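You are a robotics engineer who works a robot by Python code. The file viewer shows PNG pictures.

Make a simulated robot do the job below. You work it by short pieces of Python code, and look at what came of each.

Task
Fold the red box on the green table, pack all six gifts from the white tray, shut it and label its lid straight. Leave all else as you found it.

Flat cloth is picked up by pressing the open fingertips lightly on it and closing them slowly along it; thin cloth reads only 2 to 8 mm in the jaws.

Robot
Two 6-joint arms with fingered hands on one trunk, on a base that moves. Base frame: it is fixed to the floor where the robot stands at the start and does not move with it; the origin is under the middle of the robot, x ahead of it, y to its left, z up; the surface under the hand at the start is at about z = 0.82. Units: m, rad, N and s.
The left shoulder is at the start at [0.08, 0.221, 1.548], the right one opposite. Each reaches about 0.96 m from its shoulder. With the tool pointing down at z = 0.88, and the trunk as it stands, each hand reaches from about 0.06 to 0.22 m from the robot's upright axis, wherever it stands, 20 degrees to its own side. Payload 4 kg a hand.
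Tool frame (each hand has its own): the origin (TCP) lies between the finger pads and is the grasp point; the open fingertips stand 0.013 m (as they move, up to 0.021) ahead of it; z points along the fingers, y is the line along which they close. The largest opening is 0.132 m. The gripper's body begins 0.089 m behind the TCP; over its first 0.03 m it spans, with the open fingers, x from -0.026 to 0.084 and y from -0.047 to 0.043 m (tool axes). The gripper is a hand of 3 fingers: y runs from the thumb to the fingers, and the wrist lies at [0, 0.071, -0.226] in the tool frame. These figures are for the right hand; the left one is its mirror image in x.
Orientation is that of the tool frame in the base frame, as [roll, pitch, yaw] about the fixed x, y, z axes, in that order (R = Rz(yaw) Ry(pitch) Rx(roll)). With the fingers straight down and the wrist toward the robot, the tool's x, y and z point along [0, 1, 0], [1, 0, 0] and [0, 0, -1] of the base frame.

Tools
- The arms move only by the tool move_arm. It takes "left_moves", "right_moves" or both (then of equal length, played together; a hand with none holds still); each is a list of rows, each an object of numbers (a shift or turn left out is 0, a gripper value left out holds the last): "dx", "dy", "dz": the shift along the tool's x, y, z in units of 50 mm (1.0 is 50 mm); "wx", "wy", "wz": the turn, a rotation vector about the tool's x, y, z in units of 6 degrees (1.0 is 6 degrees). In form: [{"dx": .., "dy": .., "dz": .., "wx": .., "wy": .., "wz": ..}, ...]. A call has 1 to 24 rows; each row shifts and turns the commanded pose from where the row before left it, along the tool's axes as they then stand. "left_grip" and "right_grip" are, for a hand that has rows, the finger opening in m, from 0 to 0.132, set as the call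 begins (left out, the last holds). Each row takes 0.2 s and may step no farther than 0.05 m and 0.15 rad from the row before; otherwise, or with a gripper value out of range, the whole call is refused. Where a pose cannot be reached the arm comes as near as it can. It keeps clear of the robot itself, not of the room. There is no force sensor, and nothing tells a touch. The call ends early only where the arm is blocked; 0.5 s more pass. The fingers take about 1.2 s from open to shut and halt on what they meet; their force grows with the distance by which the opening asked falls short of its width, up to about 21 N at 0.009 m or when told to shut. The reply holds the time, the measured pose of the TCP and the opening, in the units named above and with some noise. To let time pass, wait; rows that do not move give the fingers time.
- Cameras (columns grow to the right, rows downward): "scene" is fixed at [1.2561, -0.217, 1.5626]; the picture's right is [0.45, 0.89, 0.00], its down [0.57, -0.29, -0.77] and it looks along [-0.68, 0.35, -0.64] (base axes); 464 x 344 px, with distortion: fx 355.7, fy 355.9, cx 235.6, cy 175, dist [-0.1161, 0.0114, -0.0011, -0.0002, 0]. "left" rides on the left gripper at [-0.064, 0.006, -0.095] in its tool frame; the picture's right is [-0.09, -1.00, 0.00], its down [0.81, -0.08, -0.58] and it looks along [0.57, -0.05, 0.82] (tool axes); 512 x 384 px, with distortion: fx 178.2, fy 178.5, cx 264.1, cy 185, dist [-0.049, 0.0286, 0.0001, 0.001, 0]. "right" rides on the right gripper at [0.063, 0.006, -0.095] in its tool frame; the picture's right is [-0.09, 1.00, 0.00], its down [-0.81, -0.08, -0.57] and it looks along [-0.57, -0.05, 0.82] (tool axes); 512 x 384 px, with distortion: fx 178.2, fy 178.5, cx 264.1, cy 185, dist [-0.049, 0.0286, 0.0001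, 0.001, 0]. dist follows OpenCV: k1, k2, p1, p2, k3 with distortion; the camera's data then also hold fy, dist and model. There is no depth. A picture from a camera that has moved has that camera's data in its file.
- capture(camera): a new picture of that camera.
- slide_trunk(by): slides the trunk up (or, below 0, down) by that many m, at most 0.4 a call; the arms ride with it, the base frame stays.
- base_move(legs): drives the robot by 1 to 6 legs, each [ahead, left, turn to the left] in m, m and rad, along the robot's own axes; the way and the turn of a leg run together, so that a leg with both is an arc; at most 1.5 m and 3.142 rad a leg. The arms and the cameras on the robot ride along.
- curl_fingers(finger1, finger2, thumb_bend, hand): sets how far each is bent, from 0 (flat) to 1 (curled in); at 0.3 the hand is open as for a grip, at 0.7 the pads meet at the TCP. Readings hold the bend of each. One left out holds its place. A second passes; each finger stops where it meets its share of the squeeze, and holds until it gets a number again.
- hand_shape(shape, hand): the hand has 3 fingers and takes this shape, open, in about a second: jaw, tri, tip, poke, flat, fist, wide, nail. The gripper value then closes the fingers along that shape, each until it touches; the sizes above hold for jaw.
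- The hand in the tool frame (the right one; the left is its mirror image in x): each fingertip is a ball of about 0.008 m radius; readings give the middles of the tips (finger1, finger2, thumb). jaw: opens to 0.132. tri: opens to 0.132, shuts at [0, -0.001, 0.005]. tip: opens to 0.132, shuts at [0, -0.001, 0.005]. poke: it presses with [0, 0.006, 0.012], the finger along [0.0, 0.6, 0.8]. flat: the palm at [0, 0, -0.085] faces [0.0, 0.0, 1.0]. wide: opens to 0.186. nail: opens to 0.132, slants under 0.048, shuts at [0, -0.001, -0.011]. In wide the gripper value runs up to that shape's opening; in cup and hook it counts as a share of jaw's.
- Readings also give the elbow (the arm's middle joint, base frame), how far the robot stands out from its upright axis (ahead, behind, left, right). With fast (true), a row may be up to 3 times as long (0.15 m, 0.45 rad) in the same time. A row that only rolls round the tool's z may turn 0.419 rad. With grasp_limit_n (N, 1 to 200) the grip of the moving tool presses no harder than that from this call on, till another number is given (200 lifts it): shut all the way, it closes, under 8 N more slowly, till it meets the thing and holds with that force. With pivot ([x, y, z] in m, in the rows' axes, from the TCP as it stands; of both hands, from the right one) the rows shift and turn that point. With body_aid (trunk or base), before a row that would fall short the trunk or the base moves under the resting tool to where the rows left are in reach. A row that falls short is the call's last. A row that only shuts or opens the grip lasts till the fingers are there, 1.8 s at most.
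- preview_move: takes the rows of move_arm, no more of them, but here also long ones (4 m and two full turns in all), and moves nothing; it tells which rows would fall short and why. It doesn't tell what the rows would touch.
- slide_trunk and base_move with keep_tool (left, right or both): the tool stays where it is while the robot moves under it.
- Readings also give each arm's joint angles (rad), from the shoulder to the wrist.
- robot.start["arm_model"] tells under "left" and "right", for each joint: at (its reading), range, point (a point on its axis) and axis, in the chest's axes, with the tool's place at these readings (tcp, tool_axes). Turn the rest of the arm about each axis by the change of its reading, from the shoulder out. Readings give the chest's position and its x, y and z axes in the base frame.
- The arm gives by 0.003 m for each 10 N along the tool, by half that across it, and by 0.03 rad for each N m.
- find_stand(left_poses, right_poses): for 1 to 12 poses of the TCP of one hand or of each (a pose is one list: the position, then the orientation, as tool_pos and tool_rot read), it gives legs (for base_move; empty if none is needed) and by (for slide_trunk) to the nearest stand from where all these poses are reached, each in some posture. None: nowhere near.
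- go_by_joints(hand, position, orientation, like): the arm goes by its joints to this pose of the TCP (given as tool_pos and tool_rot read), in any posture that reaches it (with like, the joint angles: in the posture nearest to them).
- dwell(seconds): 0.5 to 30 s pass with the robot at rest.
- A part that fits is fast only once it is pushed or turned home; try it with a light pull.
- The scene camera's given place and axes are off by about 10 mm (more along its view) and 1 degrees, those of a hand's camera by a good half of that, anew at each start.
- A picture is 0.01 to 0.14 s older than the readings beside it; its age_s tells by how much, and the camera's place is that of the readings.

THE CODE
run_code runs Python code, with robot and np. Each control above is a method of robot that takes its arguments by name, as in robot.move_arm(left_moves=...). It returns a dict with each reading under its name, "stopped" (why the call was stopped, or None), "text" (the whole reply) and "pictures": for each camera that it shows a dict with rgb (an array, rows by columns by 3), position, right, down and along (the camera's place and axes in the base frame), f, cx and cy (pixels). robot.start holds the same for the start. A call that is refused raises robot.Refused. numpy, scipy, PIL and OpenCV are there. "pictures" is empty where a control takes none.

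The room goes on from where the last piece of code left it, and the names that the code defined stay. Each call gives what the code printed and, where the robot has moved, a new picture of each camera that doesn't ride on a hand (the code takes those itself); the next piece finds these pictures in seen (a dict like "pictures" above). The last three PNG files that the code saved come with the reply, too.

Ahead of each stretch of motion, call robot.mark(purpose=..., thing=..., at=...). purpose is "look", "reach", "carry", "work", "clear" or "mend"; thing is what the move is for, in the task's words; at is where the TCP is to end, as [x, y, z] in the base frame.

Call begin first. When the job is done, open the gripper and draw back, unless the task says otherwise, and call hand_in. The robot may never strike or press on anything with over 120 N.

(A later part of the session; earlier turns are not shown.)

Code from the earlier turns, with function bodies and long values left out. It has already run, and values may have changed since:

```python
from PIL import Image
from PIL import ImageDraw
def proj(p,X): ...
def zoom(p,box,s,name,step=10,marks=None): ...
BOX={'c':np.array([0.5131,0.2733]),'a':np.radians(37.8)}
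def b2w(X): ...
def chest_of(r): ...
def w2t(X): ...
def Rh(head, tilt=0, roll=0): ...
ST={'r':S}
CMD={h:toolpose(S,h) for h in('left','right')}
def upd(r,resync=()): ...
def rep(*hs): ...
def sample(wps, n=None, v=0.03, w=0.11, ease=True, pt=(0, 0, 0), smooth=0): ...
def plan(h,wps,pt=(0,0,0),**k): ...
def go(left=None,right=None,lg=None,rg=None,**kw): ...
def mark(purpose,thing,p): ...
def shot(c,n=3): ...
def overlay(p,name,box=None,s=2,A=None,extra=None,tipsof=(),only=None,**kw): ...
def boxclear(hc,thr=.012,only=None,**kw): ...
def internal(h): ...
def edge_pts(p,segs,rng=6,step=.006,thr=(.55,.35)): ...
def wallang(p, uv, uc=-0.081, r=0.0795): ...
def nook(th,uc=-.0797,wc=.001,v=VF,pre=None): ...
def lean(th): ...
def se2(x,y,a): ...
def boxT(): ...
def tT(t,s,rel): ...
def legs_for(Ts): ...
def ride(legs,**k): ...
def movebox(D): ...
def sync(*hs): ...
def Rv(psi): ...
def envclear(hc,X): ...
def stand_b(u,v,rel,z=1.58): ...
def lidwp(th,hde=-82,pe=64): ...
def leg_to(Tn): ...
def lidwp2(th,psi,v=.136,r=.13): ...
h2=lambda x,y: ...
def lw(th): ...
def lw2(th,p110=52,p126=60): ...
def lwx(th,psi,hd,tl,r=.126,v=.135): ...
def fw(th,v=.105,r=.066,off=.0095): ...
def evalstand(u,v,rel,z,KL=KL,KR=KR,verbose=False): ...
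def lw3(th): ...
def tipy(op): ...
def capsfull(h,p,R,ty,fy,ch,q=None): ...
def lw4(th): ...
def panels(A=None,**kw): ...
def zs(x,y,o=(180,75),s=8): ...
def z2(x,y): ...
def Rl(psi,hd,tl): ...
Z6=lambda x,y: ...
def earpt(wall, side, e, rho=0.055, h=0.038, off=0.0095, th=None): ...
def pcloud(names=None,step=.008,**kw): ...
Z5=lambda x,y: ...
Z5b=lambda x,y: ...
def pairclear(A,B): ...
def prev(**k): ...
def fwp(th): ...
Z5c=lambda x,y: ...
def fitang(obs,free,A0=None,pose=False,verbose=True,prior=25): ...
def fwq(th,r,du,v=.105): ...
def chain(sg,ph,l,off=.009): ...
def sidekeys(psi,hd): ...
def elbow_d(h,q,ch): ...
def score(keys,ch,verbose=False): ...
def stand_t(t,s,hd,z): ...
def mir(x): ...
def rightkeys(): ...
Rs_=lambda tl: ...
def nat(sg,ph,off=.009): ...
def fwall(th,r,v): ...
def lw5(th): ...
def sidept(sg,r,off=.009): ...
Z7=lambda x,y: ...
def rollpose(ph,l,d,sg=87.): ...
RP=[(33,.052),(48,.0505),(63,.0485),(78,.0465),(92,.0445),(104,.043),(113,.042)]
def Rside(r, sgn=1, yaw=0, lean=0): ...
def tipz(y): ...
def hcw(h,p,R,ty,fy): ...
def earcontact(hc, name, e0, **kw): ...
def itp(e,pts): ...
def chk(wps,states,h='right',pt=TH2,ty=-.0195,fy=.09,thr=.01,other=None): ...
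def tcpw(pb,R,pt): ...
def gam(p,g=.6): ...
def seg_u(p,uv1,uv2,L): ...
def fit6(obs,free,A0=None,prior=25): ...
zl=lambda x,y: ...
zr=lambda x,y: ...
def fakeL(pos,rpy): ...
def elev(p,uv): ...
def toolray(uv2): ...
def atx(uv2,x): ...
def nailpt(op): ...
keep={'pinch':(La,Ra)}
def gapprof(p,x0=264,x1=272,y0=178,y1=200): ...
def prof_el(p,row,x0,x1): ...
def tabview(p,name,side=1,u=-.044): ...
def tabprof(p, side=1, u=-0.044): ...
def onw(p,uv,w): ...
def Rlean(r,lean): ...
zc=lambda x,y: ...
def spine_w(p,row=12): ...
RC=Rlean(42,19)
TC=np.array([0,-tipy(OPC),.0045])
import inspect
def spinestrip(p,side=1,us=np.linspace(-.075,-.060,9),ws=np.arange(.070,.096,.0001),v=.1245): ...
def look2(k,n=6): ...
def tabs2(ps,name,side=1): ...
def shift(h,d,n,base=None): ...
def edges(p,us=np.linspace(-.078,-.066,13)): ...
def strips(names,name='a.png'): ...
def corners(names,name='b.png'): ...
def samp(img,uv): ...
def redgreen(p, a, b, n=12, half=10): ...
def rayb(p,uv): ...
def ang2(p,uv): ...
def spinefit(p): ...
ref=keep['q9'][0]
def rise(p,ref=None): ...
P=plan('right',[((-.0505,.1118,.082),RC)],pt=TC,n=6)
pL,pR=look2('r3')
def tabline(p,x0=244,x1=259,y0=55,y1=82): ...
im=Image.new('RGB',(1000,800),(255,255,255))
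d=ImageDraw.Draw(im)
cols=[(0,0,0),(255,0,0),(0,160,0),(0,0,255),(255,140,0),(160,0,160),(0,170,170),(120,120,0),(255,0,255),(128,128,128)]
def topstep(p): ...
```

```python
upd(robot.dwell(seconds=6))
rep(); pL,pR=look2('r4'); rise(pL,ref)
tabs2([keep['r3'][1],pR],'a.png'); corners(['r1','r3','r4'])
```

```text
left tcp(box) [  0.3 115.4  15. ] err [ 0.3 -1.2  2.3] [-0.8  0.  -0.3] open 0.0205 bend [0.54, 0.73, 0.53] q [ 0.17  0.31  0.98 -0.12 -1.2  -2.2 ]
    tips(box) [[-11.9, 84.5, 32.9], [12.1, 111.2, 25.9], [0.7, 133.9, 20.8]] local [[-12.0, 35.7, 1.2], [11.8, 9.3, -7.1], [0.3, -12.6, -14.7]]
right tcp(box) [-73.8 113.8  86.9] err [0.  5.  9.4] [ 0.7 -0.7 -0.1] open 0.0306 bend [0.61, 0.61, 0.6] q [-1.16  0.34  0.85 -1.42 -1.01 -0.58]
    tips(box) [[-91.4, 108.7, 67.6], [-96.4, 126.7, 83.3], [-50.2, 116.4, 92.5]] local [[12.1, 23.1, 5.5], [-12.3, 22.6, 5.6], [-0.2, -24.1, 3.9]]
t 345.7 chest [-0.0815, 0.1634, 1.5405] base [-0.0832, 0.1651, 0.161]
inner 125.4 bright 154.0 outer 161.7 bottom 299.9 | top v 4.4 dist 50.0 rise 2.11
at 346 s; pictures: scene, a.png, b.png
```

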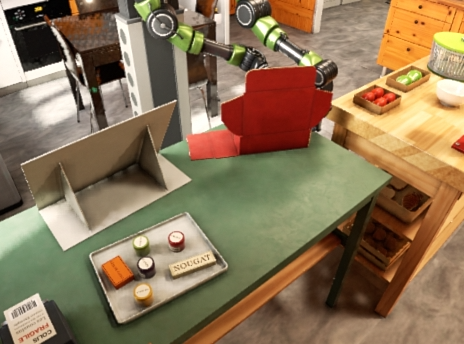

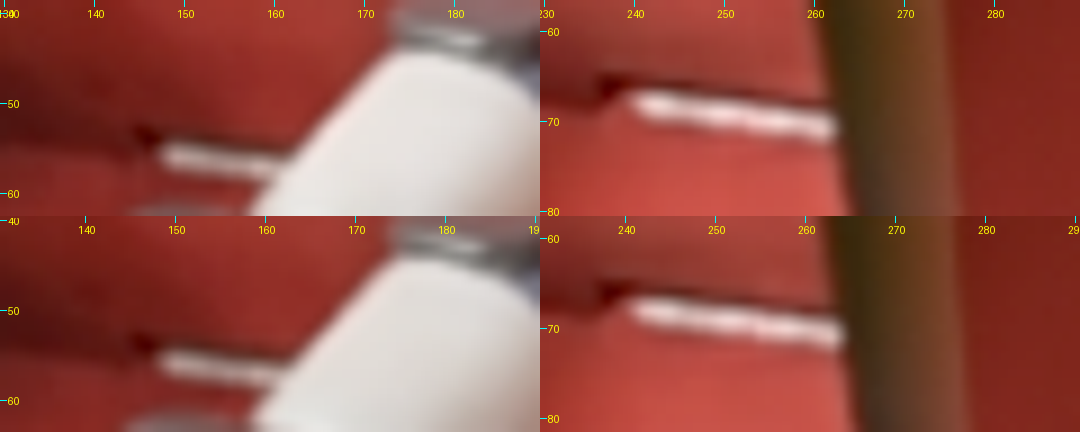

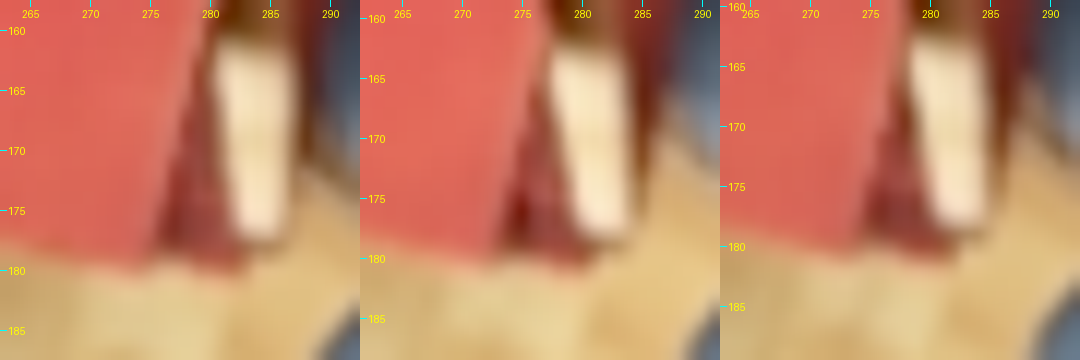

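```python
mark('work','red box: try whether the left tabs are caught',CMD['left'][0])
go(left=[CMD['left']]*4,lg=.022,grasp_limit_n=200)
rep(); pL,pR=look2('r5'); rise(pL,ref)
tabs2([keep['r4'][1],pR],'a.png'); zoom(gam(pR,.7),(60,0,340,220),4,'b.png',step=20)
```

```text
left tcp(box) [  0.1 115.2  14.9] err [ 0.1 -1.4  2.2] [-1.   0.1 -0.1] open 0.0118 bend [0.69, 0.72, 0.52] q [ 0.18  0.31  0.98 -0.12 -1.21 -2.2 ]
    tips(box) [[-11.7, 105.3, 35.1], [11.6, 110.9, 26.5], [0.8, 135.0, 19.3]] local [[-11.8, 19.1, -11.8], [11.5, 9.8, -7.5], [0.6, -14.4, -14.2]]
right tcp(box) [-74.6 112.9  87.3] err [-0.8  4.1  9.8] [ 0.7 -0.7 -0.2] open 0.0288 bend [0.61, 0.61, 0.61] q [-1.16  0.34  0.85 -1.42 -1.01 -0.58]
    tips(box) [[-92.3, 107.8, 68.0], [-97.2, 125.9, 83.7], [-51.0, 115.5, 92.9]] local [[12.1, 23.1, 5.5], [-12.3, 22.6, 5.6], [-0.2, -24.1, 3.9]]
t 347.2 chest [-0.0816, 0.1632, 1.5405] base [-0.0832, 0.1651, 0.161]
Traceback (most recent call last):
  File "code270", line 3, in <module>
    rep(); pL,pR=look2('r5'); rise(pL,ref)
                              ~~~~^^^^^^^^
  File "code263", line 3, in rise
    xi,xo,xb=spinefit(p)
             ~~~~~~~~^^^
  File "code261", line 13, in spinefit
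    prof=np.array(prof); d=np.gradient(prof); j=d.argmin(); ib=prof[:j].argmax()
                                                               ~~~~~~~~~~~~~~~^^
ValueError: attempt to get argmax of an empty sequence
at 353 s; pictures: scene
```

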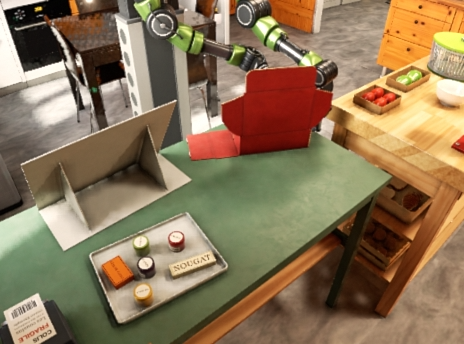

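```python
pL,pR=look2('r6')
zoom(gam(pR,.7),(60,0,340,220),4,'a.png',step=20); zoom(gam(pL,.7),(0,0,512,384),2,'b.png',step=50)
tabs2([keep['r4'][1],keep['r5'][1],pR],'c.png')
r=robot.capture(camera='left'); print(r['text'][:900])
```

```text
taken
at 361 s; pictures: a.png, b.png, c.png
```

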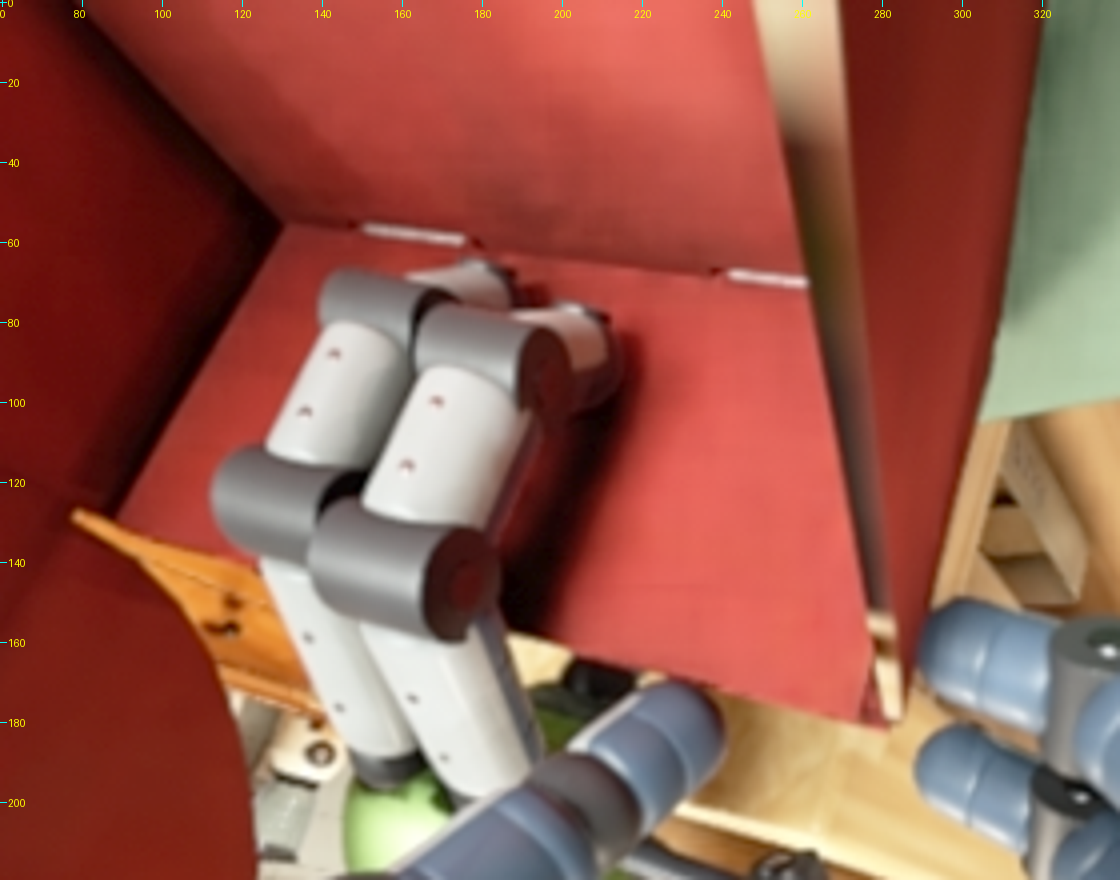

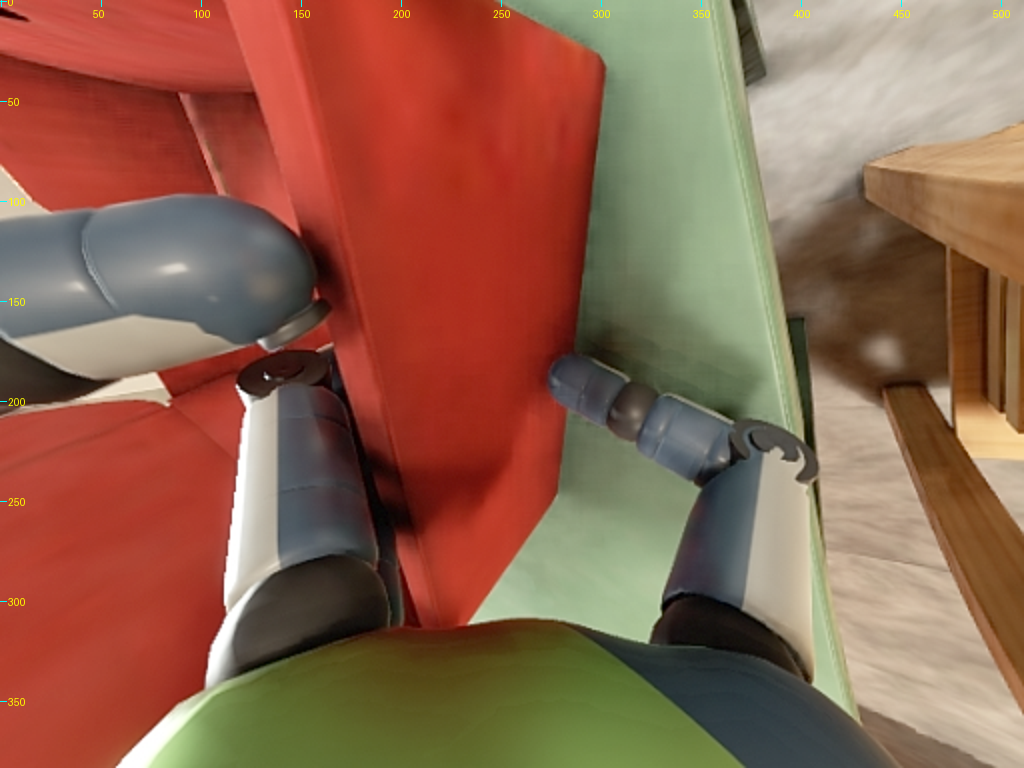

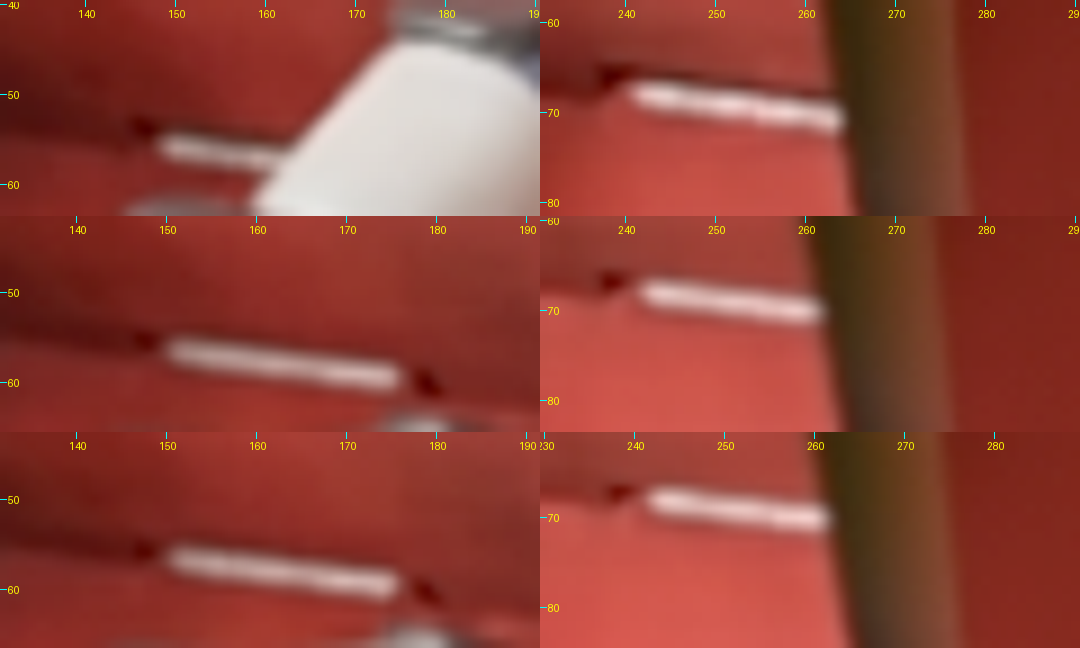

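```python
def spinefit(p):
    f=p['rgb'].astype(np.float32); g=f[...,0]+f[...,1]
    ys=np.arange(52,82); xi=[]
    for y in ys:
        r=g[y,110:200]; d=np.diff(r); i=np.abs(d[:40]).argmax(); w=np.abs(d[i-1:i+2]); xi.append(110+i+.5+(w[2]-w[0])/w.sum())
    ci=np.polyfit(ys,xi,1); return ci
ims=[]
for k in ['p18','r4','r5','r6']:
    p=keep[k][0]; f=p['rgb'].astype(float); f=np.clip((f-f[30:70,135:175].mean((0,1)))*3+128,0,255).astype(np.uint8)
    ims.append(np.array(zoom(dict(p,rgb=f),(112,30,176,64),8,'tmp_.jpg',step=5)))
Image.fromarray(np.vstack([np.hstack(ims[:2]),np.hstack(ims[2:])])).save('a.png'); corners(['r4','r5','r6'])
upd(robot.dwell(seconds=.5)); rep(); print(ST['r']['text'][:400])
```

```text
left tcp(box) [  0.2 115.   14.7] err [ 0.2 -1.6  2. ] [-1.  -0.1 -0.1] open 0.0101 bend [0.71, 0.73, 0.52] q [ 0.18  0.31  0.98 -0.12 -1.2  -2.2 ]
    tips(box) [[-11.9, 108.3, 33.1], [12.2, 110.8, 25.7], [0.8, 134.8, 19.1]] local [[-12.1, 15.5, -12.0], [12.0, 9.4, -7.1], [0.6, -14.4, -14.2]]
right tcp(box) [-74.1 112.3  86.8] err [-0.3  3.5  9.3] [ 0.7 -0.7 -0.1] open 0.0308 bend [0.61, 0.61, 0.6] q [-1.16  0.34  0.85 -1.42 -1.01 -0.58]
    tips(box) [[-91.8, 107.2, 67.5], [-96.8, 125.2, 83.2], [-50.5, 115.0, 92.4]] local [[12.1, 23.1, 5.5], [-12.3, 22.6, 5.6], [-0.2, -24.1, 3.9]]
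t 363.2 chest [-0.0816, 0.1632, 1.5405] base [-0.0832, 0.1651, 0.161]
clock: 363.2
left_tool_pos: [0.3852, 0.4895, 0.834]
left_tool_rot: [2.58, -0.001, -0.337]
left_opening: 0.0101
left_shape: nail
left_bend: [0.71, 0.73, 0.52]
left_fingertips: [[-0.0121, 0.0155, -0.012], [0.012, 0.0094, -0.0071], [0.0006, -0.0144, -0.0142]]
left_joint angles: [0.175, 0.314, 0.0, 0.976, -0.115, -1.204, -2.204]
left_elbow: [0.1042, 0.4429, 1.196]
right_tool_pos: [0.3141, 0.5113, 0.90
at 364 s; pictures: scene, a.png, b.png
```

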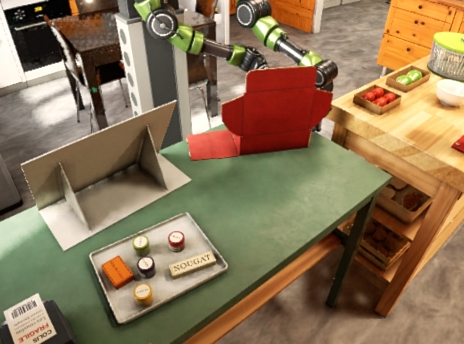

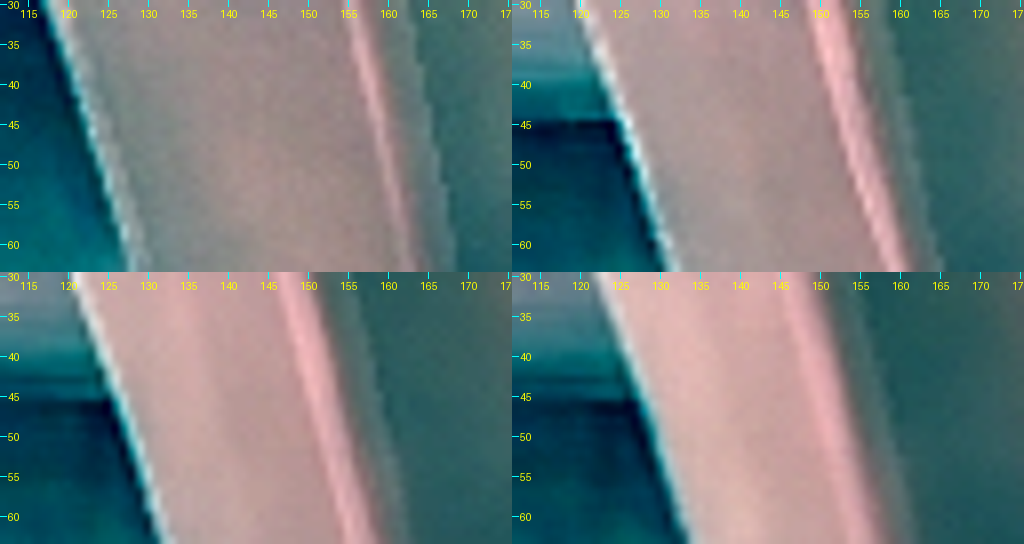

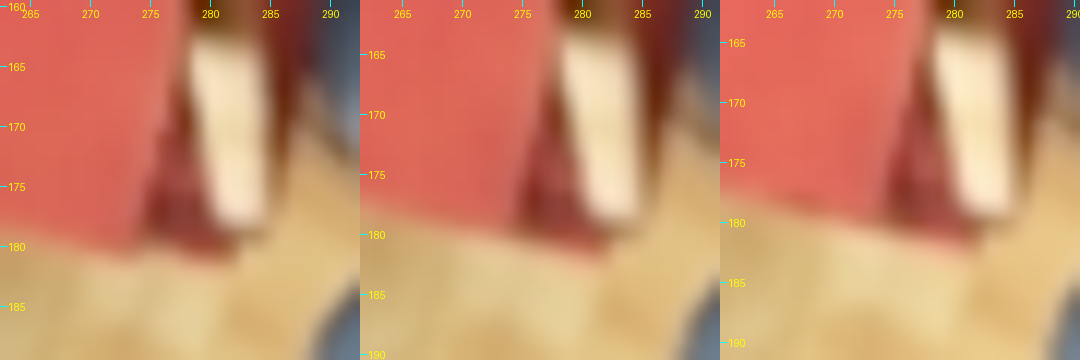

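```python
def spines(names,name='a.png',box=(112,30,176,64)):
    ims=[]
    for k in names:
        p=keep[k][0]; f=p['rgb'].astype(float); f=np.clip((f-f[30:70,135:175].mean((0,1)))*3+128,0,255).astype(np.uint8)
        im=zoom(dict(p,rgb=f),box,8,'tmp_.jpg',step=5); ImageDraw.Draw(im).text((450,250),k,fill=(255,255,0)); ims.append(np.array(im))
    Image.fromarray(np.vstack([np.hstack(ims[i:i+2]) for i in range(0,len(ims),2)])).save(name)
pL,pR=look2('r7',3)
spines(['r6','r7']); tabs2([keep['r6'][1],pR],'b.png')
```

```text
at 368 s; pictures: a.png, b.png
```

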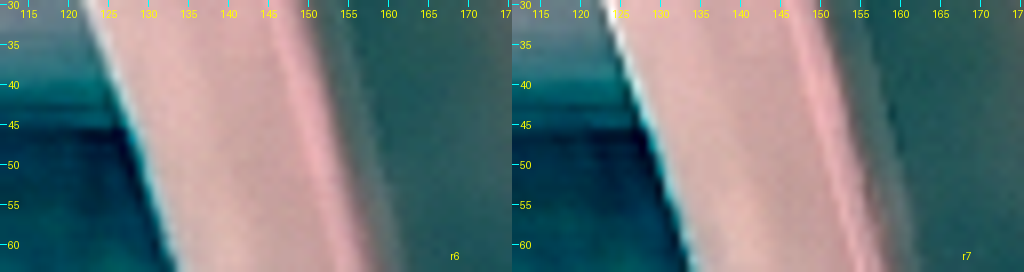

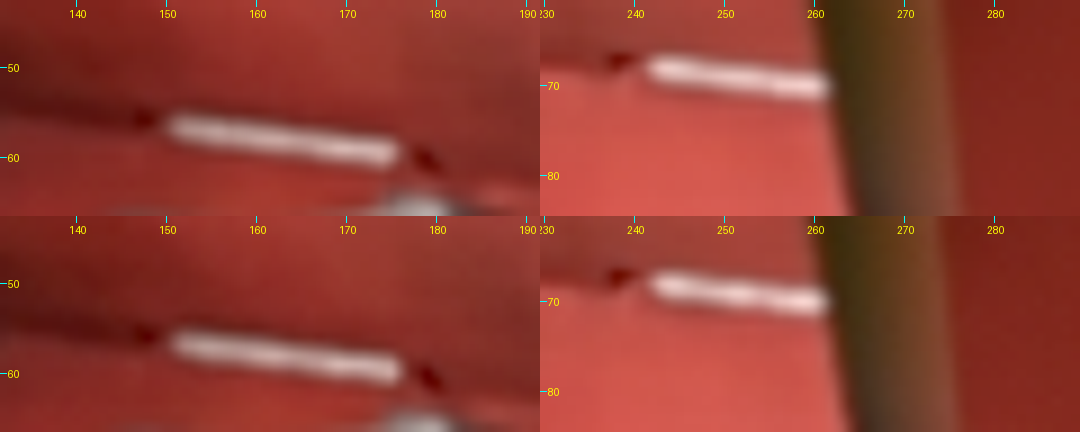

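```python
P=plan('right',[((-.0505,.1115,.0785),RC)],pt=TC,n=4)
mark('work','red box: press the top of the left wall home',P[-1][0])
go(right=P)
rep(); pL,pR=look2('r8',3)
spines(['r7','r8']); tabs2([keep['r7'][1],pR],'b.png')
```

```text
left tcp(box) [  0.2 115.   15.9] err [ 0.2 -1.6  3.2] [-1.  -0.1 -0.1] open 0.0101 bend [0.71, 0.73, 0.52] q [ 0.18  0.31  0.97 -0.12 -1.2  -2.2 ]
    tips(box) [[-11.5, 108.2, 34.1], [12.2, 110.8, 26.9], [0.8, 134.8, 20.3]] local [[-11.7, 15.5, -11.8], [12.0, 9.4, -7.1], [0.6, -14.4, -14.2]]
right tcp(box) [-74.3 111.4  87.9] err [-0.5  2.9 13.9] [ 1.  -1.2 -0.2] open 0.0295 bend [0.61, 0.61, 0.61] q [-1.16  0.35  0.84 -1.44 -1.01 -0.56]
    tips(box) [[-91.8, 106.4, 68.4], [-96.9, 124.4, 84.1], [-50.0, 113.6, 93.6]] local [[12.1, 23.1, 5.5], [-12.3, 22.6, 5.6], [0.3, -24.8, 3.9]]
t 370.2 chest [-0.083, 0.163, 1.5391] base [-0.0832, 0.1651, 0.161]
at 374 s; pictures: scene, a.png, b.png
```

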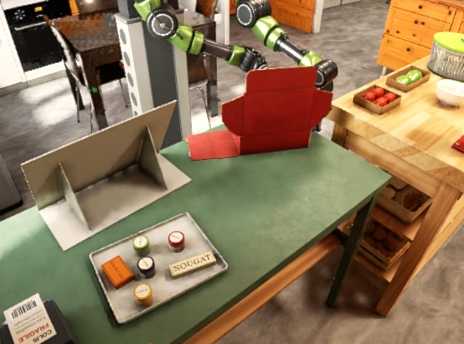

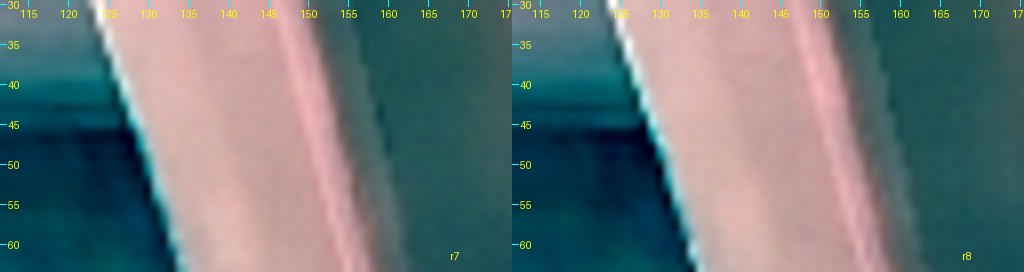

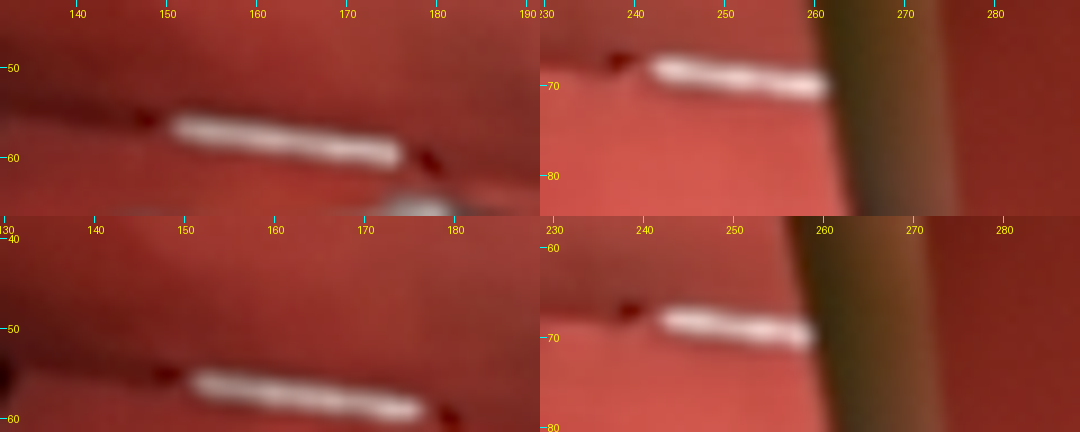

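```python
P=plan('right',[((-.0505,.1125,.0845),RC)],pt=TC,n=5)
mark('work','red box: try whether the left tabs hold',CMD['left'][0])
go(left=[CMD['left']]*5,right=P,lg=.034)
rep(); pL,pR=look2('r9',3)
spines(['r8','r9']); tabs2([keep['r8'][1],pR],'b.png'); zoom(gam(pR,.7),(60,0,340,220),4,'c.png',step=20)
```

```text
left tcp(box) [  0.8 116.9  14.8] err [0.8 0.3 2.1] [-1.2  0.  -0.1] open 0.0345 bend [0.64, 0.64, 0.48] q [ 0.18  0.31  0.98 -0.11 -1.21 -2.21]
    tips(box) [[-11.7, 101.9, 37.0], [12.9, 102.1, 37.1], [1.3, 146.0, 11.7]] local [[-12.5, 24.6, -10.7], [12.1, 24.4, -10.9], [0.5, -26.2, -12.9]]
right tcp(box) [-74.3 110.9  87.1] err [-0.5  1.4  7.1] [ 0.2 -0.6 -0.4] open 0.0287 bend [0.61, 0.61, 0.62] q [-1.16  0.34  0.87 -1.41 -1.01 -0.59]
    tips(box) [[-92.6, 105.5, 67.4], [-96.8, 123.9, 83.4], [-51.4, 113.4, 91.9]] local [[12.4, 23.8, 5.5], [-12.3, 22.6, 5.6], [0.1, -23.1, 4.1]]
t 376.4 chest [-0.0808, 0.1634, 1.5405] base [-0.0832, 0.1651, 0.161]
at 376 s; pictures: scene, a.png, b.png, c.png
```

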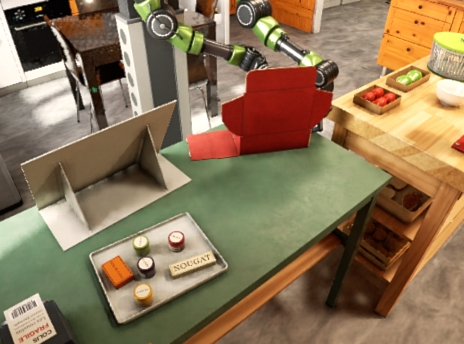

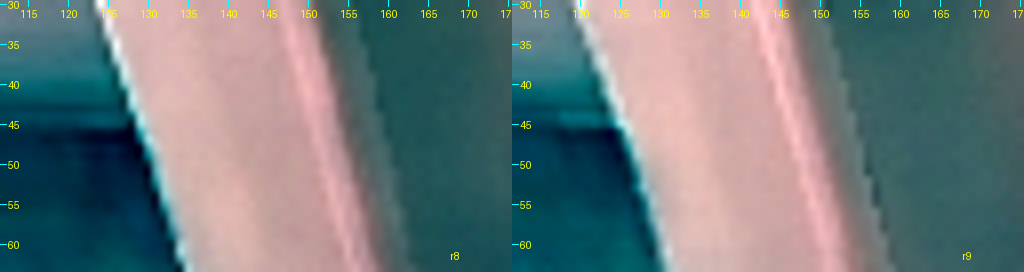

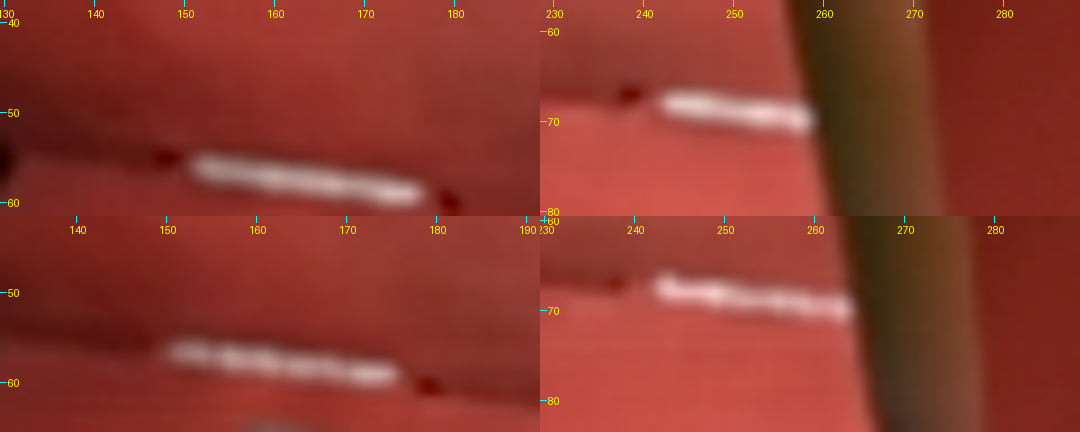

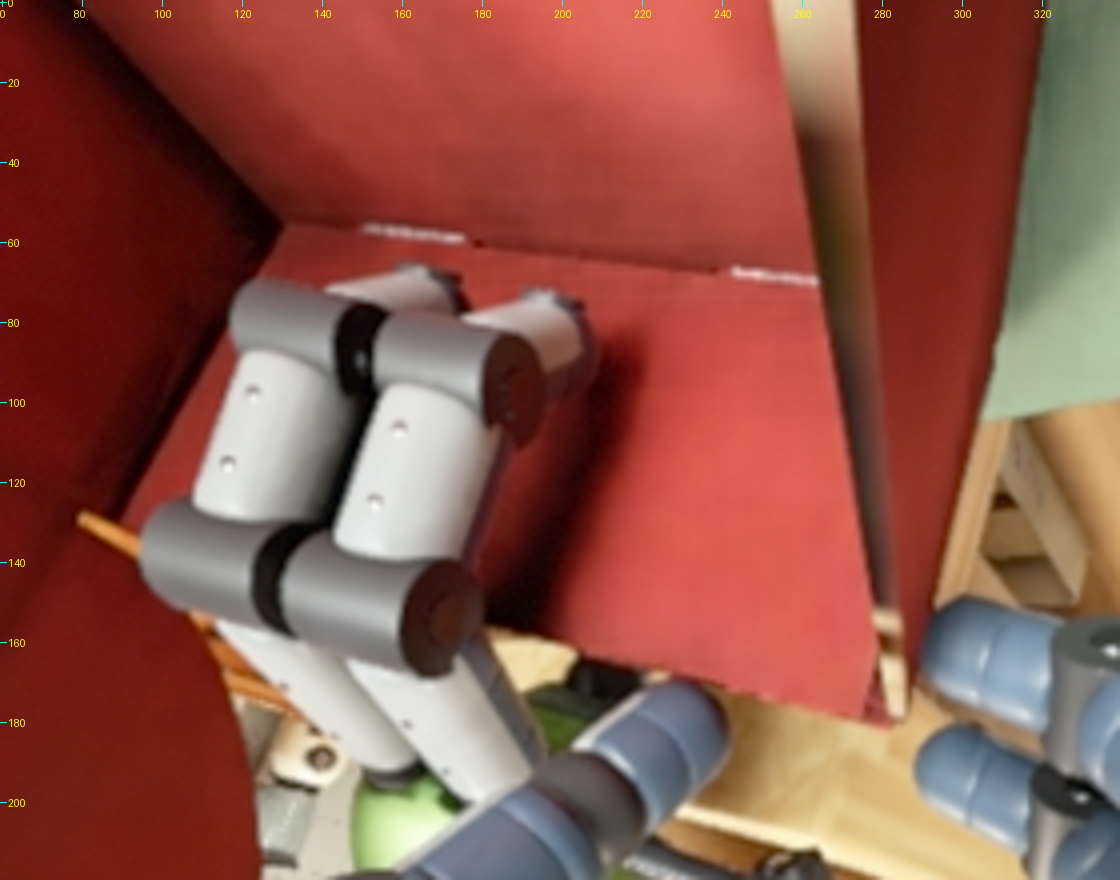

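```python
def white(p,x0,x1,y0,y1):
    f=(p['rgb'].astype(np.float32)/255)**2.2; xs=np.arange(x0,x1); ys=[]
    for x in xs:
        g=p['rgb'][y0:y1,x,1].astype(float); g=np.maximum(g-np.median(g)-12,0); ys.append(y0+(g*np.arange(len(g))).sum()/g.sum())
    c=np.polyfit(xs,ys,1); s=np.arange(-5,5.01,.25)
    o=np.array([samp(f,np.c_[xs,np.polyval(c,xs)+d]).mean(0) for d in s]); og=np.array([samp(p['rgb'],np.c_[xs,np.polyval(c,xs)+d]).mean(0) for d in s])
    base=np.interp(s,[-5,5],[o[0,1],o[-1,1]]); bg=np.interp(s,[-5,5],[og[0,1],og[-1,1]])
    return ((o[:,1]-base).sum()*.25/o[-1,0]),((og[:,1]-bg).sum()*.25/og[-1,0]),og[:,1].max()/og[-1,0]
for k in ['q2','q3','r4','r7','r8','r9']:
    x=keep[k]; p=x[1] if isinstance(x,tuple) else x
    print(k,np.round(white(p,246,256,55,80),2),np.round(white(p,154,159,38,62),2))
pR=shot('right',12); zoom(gam(pR,.7),(140,45,200,70),18,'a.png',step=5); zoom(gam(pR,.7),(215,55,275,80),18,'b.png',step=5)
```

```text
q2 [2.79 2.38 1.18] [1.8  1.04 1.12]
q3 [2.11 1.83 1.06] [3.6  2.83 1.37]
r4 [2.11 1.9  1.06] [1.28 1.04 0.99]
r7 [1.62 1.65 0.94] [1.91 1.96 1.01]
r8 [1.76 1.74 0.97] [1.44 1.62 0.9 ]
r9 [1.2  1.32 0.85] [1.28 1.47 0.85]
at 376 s; pictures: a.png, b.png
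```

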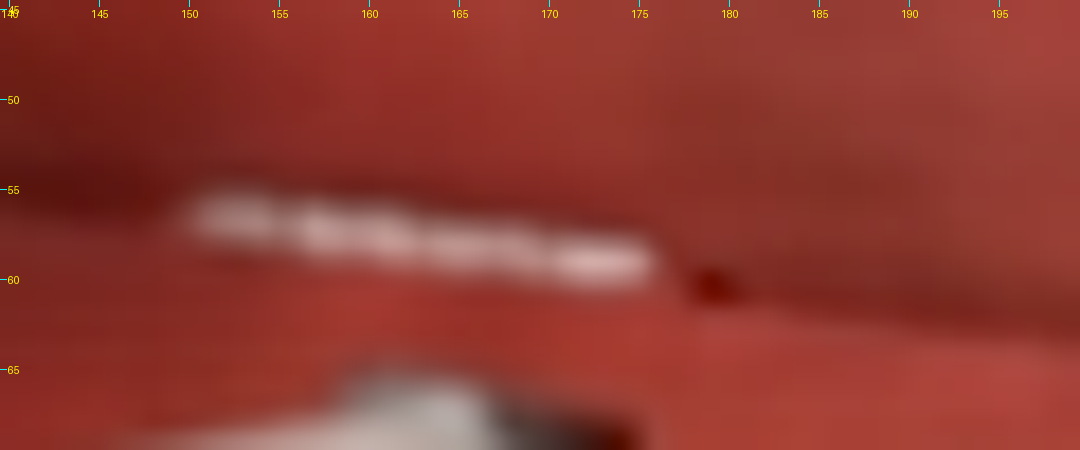

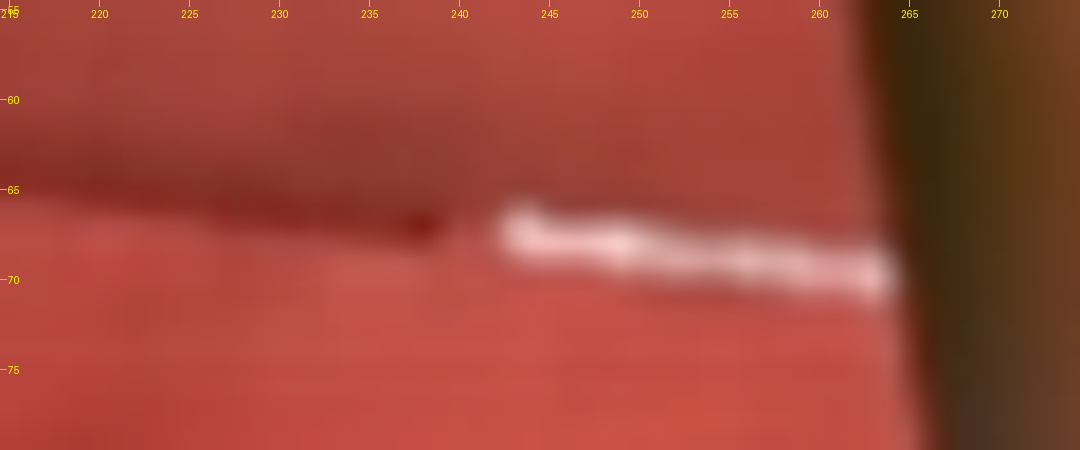

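```python
pS=shot('scene',8); pL,pR=look2('s0',4)
overlay(gam(pS,.8),'a.png',box=(170,50,350,170),s=6)
import linecache
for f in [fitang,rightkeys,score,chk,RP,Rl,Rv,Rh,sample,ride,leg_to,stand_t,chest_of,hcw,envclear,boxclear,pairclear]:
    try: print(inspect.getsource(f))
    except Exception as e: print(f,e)
```

```text
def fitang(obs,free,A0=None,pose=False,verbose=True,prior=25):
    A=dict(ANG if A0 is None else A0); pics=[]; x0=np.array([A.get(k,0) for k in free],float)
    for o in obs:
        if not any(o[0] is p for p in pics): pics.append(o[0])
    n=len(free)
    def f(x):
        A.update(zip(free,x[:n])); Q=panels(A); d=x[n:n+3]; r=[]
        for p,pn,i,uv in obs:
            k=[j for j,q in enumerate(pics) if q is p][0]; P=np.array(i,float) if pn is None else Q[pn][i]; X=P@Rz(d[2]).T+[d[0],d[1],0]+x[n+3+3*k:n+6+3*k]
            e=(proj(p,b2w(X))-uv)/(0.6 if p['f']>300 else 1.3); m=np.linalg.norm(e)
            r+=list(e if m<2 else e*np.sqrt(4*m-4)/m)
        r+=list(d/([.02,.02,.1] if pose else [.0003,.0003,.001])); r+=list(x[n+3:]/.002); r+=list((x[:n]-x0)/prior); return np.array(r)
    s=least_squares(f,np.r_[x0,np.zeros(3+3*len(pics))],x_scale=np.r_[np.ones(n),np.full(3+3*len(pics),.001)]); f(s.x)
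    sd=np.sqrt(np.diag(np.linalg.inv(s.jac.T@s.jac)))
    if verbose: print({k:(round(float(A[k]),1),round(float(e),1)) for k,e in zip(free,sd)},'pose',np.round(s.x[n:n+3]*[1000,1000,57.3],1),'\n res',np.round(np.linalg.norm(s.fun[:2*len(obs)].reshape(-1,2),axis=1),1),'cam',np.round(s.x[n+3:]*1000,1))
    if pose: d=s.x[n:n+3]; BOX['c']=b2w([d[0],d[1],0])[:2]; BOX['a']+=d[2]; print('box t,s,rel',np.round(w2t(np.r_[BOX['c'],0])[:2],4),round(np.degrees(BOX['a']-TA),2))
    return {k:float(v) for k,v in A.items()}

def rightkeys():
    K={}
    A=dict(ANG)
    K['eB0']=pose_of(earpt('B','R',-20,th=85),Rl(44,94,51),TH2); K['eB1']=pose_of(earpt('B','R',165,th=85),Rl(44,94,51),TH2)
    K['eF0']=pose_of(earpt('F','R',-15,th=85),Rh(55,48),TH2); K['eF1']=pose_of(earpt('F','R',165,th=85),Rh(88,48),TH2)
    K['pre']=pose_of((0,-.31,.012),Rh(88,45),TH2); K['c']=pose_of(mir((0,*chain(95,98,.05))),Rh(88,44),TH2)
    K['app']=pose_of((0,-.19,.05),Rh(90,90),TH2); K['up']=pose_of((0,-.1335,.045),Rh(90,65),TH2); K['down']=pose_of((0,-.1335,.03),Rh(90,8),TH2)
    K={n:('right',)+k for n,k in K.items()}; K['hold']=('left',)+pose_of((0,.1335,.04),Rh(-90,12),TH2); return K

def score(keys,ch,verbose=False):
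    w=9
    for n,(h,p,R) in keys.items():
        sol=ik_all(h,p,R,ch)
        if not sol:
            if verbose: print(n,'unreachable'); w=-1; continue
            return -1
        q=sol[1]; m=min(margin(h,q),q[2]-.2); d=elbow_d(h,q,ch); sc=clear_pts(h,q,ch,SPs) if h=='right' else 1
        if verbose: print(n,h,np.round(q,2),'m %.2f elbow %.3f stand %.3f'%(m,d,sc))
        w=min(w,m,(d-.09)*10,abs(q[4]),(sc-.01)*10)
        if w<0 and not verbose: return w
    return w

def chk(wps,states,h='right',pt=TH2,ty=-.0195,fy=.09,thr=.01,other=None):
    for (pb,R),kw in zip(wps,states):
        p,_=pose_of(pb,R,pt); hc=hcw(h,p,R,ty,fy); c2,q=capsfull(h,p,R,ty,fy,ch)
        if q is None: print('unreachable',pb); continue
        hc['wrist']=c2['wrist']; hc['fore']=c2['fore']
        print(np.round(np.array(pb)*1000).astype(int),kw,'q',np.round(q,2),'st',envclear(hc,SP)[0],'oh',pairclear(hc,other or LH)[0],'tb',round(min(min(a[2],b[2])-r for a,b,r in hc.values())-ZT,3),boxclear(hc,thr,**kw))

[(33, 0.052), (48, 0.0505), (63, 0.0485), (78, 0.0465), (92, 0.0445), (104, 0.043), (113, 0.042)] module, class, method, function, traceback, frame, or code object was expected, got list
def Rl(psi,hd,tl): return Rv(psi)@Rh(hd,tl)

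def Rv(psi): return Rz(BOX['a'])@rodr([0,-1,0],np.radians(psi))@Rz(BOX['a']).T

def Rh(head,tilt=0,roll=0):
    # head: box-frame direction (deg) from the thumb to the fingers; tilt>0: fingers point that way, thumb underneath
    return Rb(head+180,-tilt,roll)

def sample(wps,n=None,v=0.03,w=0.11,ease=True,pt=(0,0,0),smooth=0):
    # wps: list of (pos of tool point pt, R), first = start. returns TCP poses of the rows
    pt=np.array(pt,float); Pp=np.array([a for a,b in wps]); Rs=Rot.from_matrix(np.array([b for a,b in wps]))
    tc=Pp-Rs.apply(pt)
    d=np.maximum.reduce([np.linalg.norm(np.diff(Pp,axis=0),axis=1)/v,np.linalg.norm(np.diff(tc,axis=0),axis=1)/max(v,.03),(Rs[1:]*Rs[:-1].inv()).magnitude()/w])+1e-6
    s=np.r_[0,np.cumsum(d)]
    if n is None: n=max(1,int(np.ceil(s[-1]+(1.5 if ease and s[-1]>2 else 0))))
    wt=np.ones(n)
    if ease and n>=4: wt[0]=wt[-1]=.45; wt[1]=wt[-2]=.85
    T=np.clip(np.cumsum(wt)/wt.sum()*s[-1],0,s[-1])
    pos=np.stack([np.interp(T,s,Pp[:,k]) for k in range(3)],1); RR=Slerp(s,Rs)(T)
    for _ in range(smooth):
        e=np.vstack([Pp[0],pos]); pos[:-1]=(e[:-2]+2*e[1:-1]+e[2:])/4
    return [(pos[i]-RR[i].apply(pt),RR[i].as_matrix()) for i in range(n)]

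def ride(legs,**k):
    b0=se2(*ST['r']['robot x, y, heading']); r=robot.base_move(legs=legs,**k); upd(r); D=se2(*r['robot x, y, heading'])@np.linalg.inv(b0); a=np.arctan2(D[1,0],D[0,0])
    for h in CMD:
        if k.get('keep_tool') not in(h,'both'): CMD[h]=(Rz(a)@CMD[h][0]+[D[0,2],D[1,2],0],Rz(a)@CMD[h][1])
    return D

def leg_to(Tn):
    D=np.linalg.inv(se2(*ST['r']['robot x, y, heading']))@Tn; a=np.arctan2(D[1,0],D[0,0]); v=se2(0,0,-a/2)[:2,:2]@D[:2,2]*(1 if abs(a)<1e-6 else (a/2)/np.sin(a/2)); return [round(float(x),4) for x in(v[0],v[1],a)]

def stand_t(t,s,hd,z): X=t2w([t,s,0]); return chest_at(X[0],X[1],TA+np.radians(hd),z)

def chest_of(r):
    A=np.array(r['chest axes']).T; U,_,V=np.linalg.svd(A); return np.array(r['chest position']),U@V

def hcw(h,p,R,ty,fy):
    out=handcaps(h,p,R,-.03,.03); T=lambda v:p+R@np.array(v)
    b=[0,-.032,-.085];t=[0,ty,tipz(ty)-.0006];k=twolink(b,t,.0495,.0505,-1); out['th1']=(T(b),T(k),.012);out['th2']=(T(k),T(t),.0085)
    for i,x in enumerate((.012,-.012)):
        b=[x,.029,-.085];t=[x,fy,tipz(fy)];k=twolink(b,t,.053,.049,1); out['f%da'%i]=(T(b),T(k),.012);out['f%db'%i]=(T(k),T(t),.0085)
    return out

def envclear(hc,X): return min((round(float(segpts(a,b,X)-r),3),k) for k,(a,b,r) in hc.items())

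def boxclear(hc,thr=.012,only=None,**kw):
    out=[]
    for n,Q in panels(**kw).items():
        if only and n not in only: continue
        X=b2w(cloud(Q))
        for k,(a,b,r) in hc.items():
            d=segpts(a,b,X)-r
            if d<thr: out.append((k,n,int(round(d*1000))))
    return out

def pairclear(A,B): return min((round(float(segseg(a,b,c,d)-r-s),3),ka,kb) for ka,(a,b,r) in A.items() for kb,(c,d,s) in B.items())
at 376 s; pictures: a.png
```

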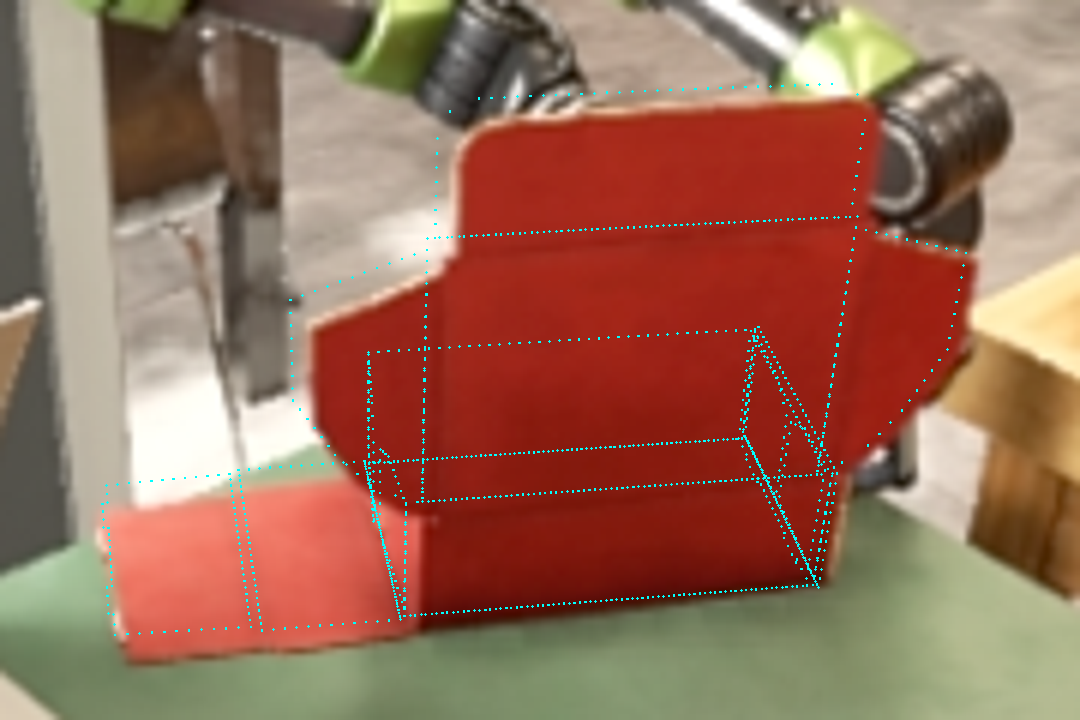

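```python
Z=lambda x,y:(170+x/6-.5,50+y/6-.5)
obs=[(pS,None,(.0775,-.2885,0.001),Z(128,662)),(pS,None,(-.0775,-.2885,.003),Z(98,515)),(pS,None,(.0825,-.122,0),Z(420,631)),(pS,None,(.084,.126,0),Z(835,585)),
(pS,'dR',5,Z(312,328)),(pS,'dL',5,Z(976,258)),(pS,'lid',1,Z(452,262)),
(pR,None,(.058,.116,.004),(150,56.3)),(pR,None,(.030,.116,.004),(176,59.3)),(pR,None,(-.030,.116,.004),(242.5,67.5)),(pR,None,(.0775,.116,.005),(131,55.3)),(pR,None,(-.084,.123,.082),(282,181)),
(pL,None,(-.084,.1255,.0005),(299,31)),(pL,None,(.084,.1255,.0005),(277,245))]
zoom(gam(pL,.7),(260,10,330,260),4,'b.png',step=10)
BOX0=dict(BOX)
A=fitang(obs,['B','lid','dL','dR'],pose=True)
overlay(gam(pS,.8),'a.png',box=(170,50,350,170),s=6,A=A)
for u in(-.0775,-.06,-.048,-.03,0): print(u,[np.round(w2t(b2w([u,v,0]))[:2],3) for v in(-.2885,-.278,-.26)])
```

```text
{'B': (77.5, 5.1), 'lid': (14.1, 8.7), 'dL': (11.7, 3.1), 'dR': (3.1, 4.3)} pose [9.7 0.5 4.2] 
 res [0.8 1.8 1.2 1.  0.  0.4 0.4 0.4 0.4 0.9 0.3 0.6 0.2 0. ] cam [-0.5  0.3  1.1 -0.4  0.7  0.8  1.1 -0.9  0.4]
box t,s,rel [0.4319 0.289 ] -27.84
-0.0775 [array([0.229, 0.07 ]), array([0.234, 0.079]), array([0.242, 0.095])]
-0.06 [array([0.244, 0.062]), array([0.249, 0.071]), array([0.257, 0.087])]
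-0.048 [array([0.255, 0.056]), array([0.26 , 0.066]), array([0.268, 0.082])]
-0.03 [array([0.271, 0.048]), array([0.276, 0.057]), array([0.284, 0.073])]
0 [array([0.297, 0.034]), array([0.302, 0.043]), array([0.311, 0.059])]
at 376 s; pictures: b.png, a.png
```

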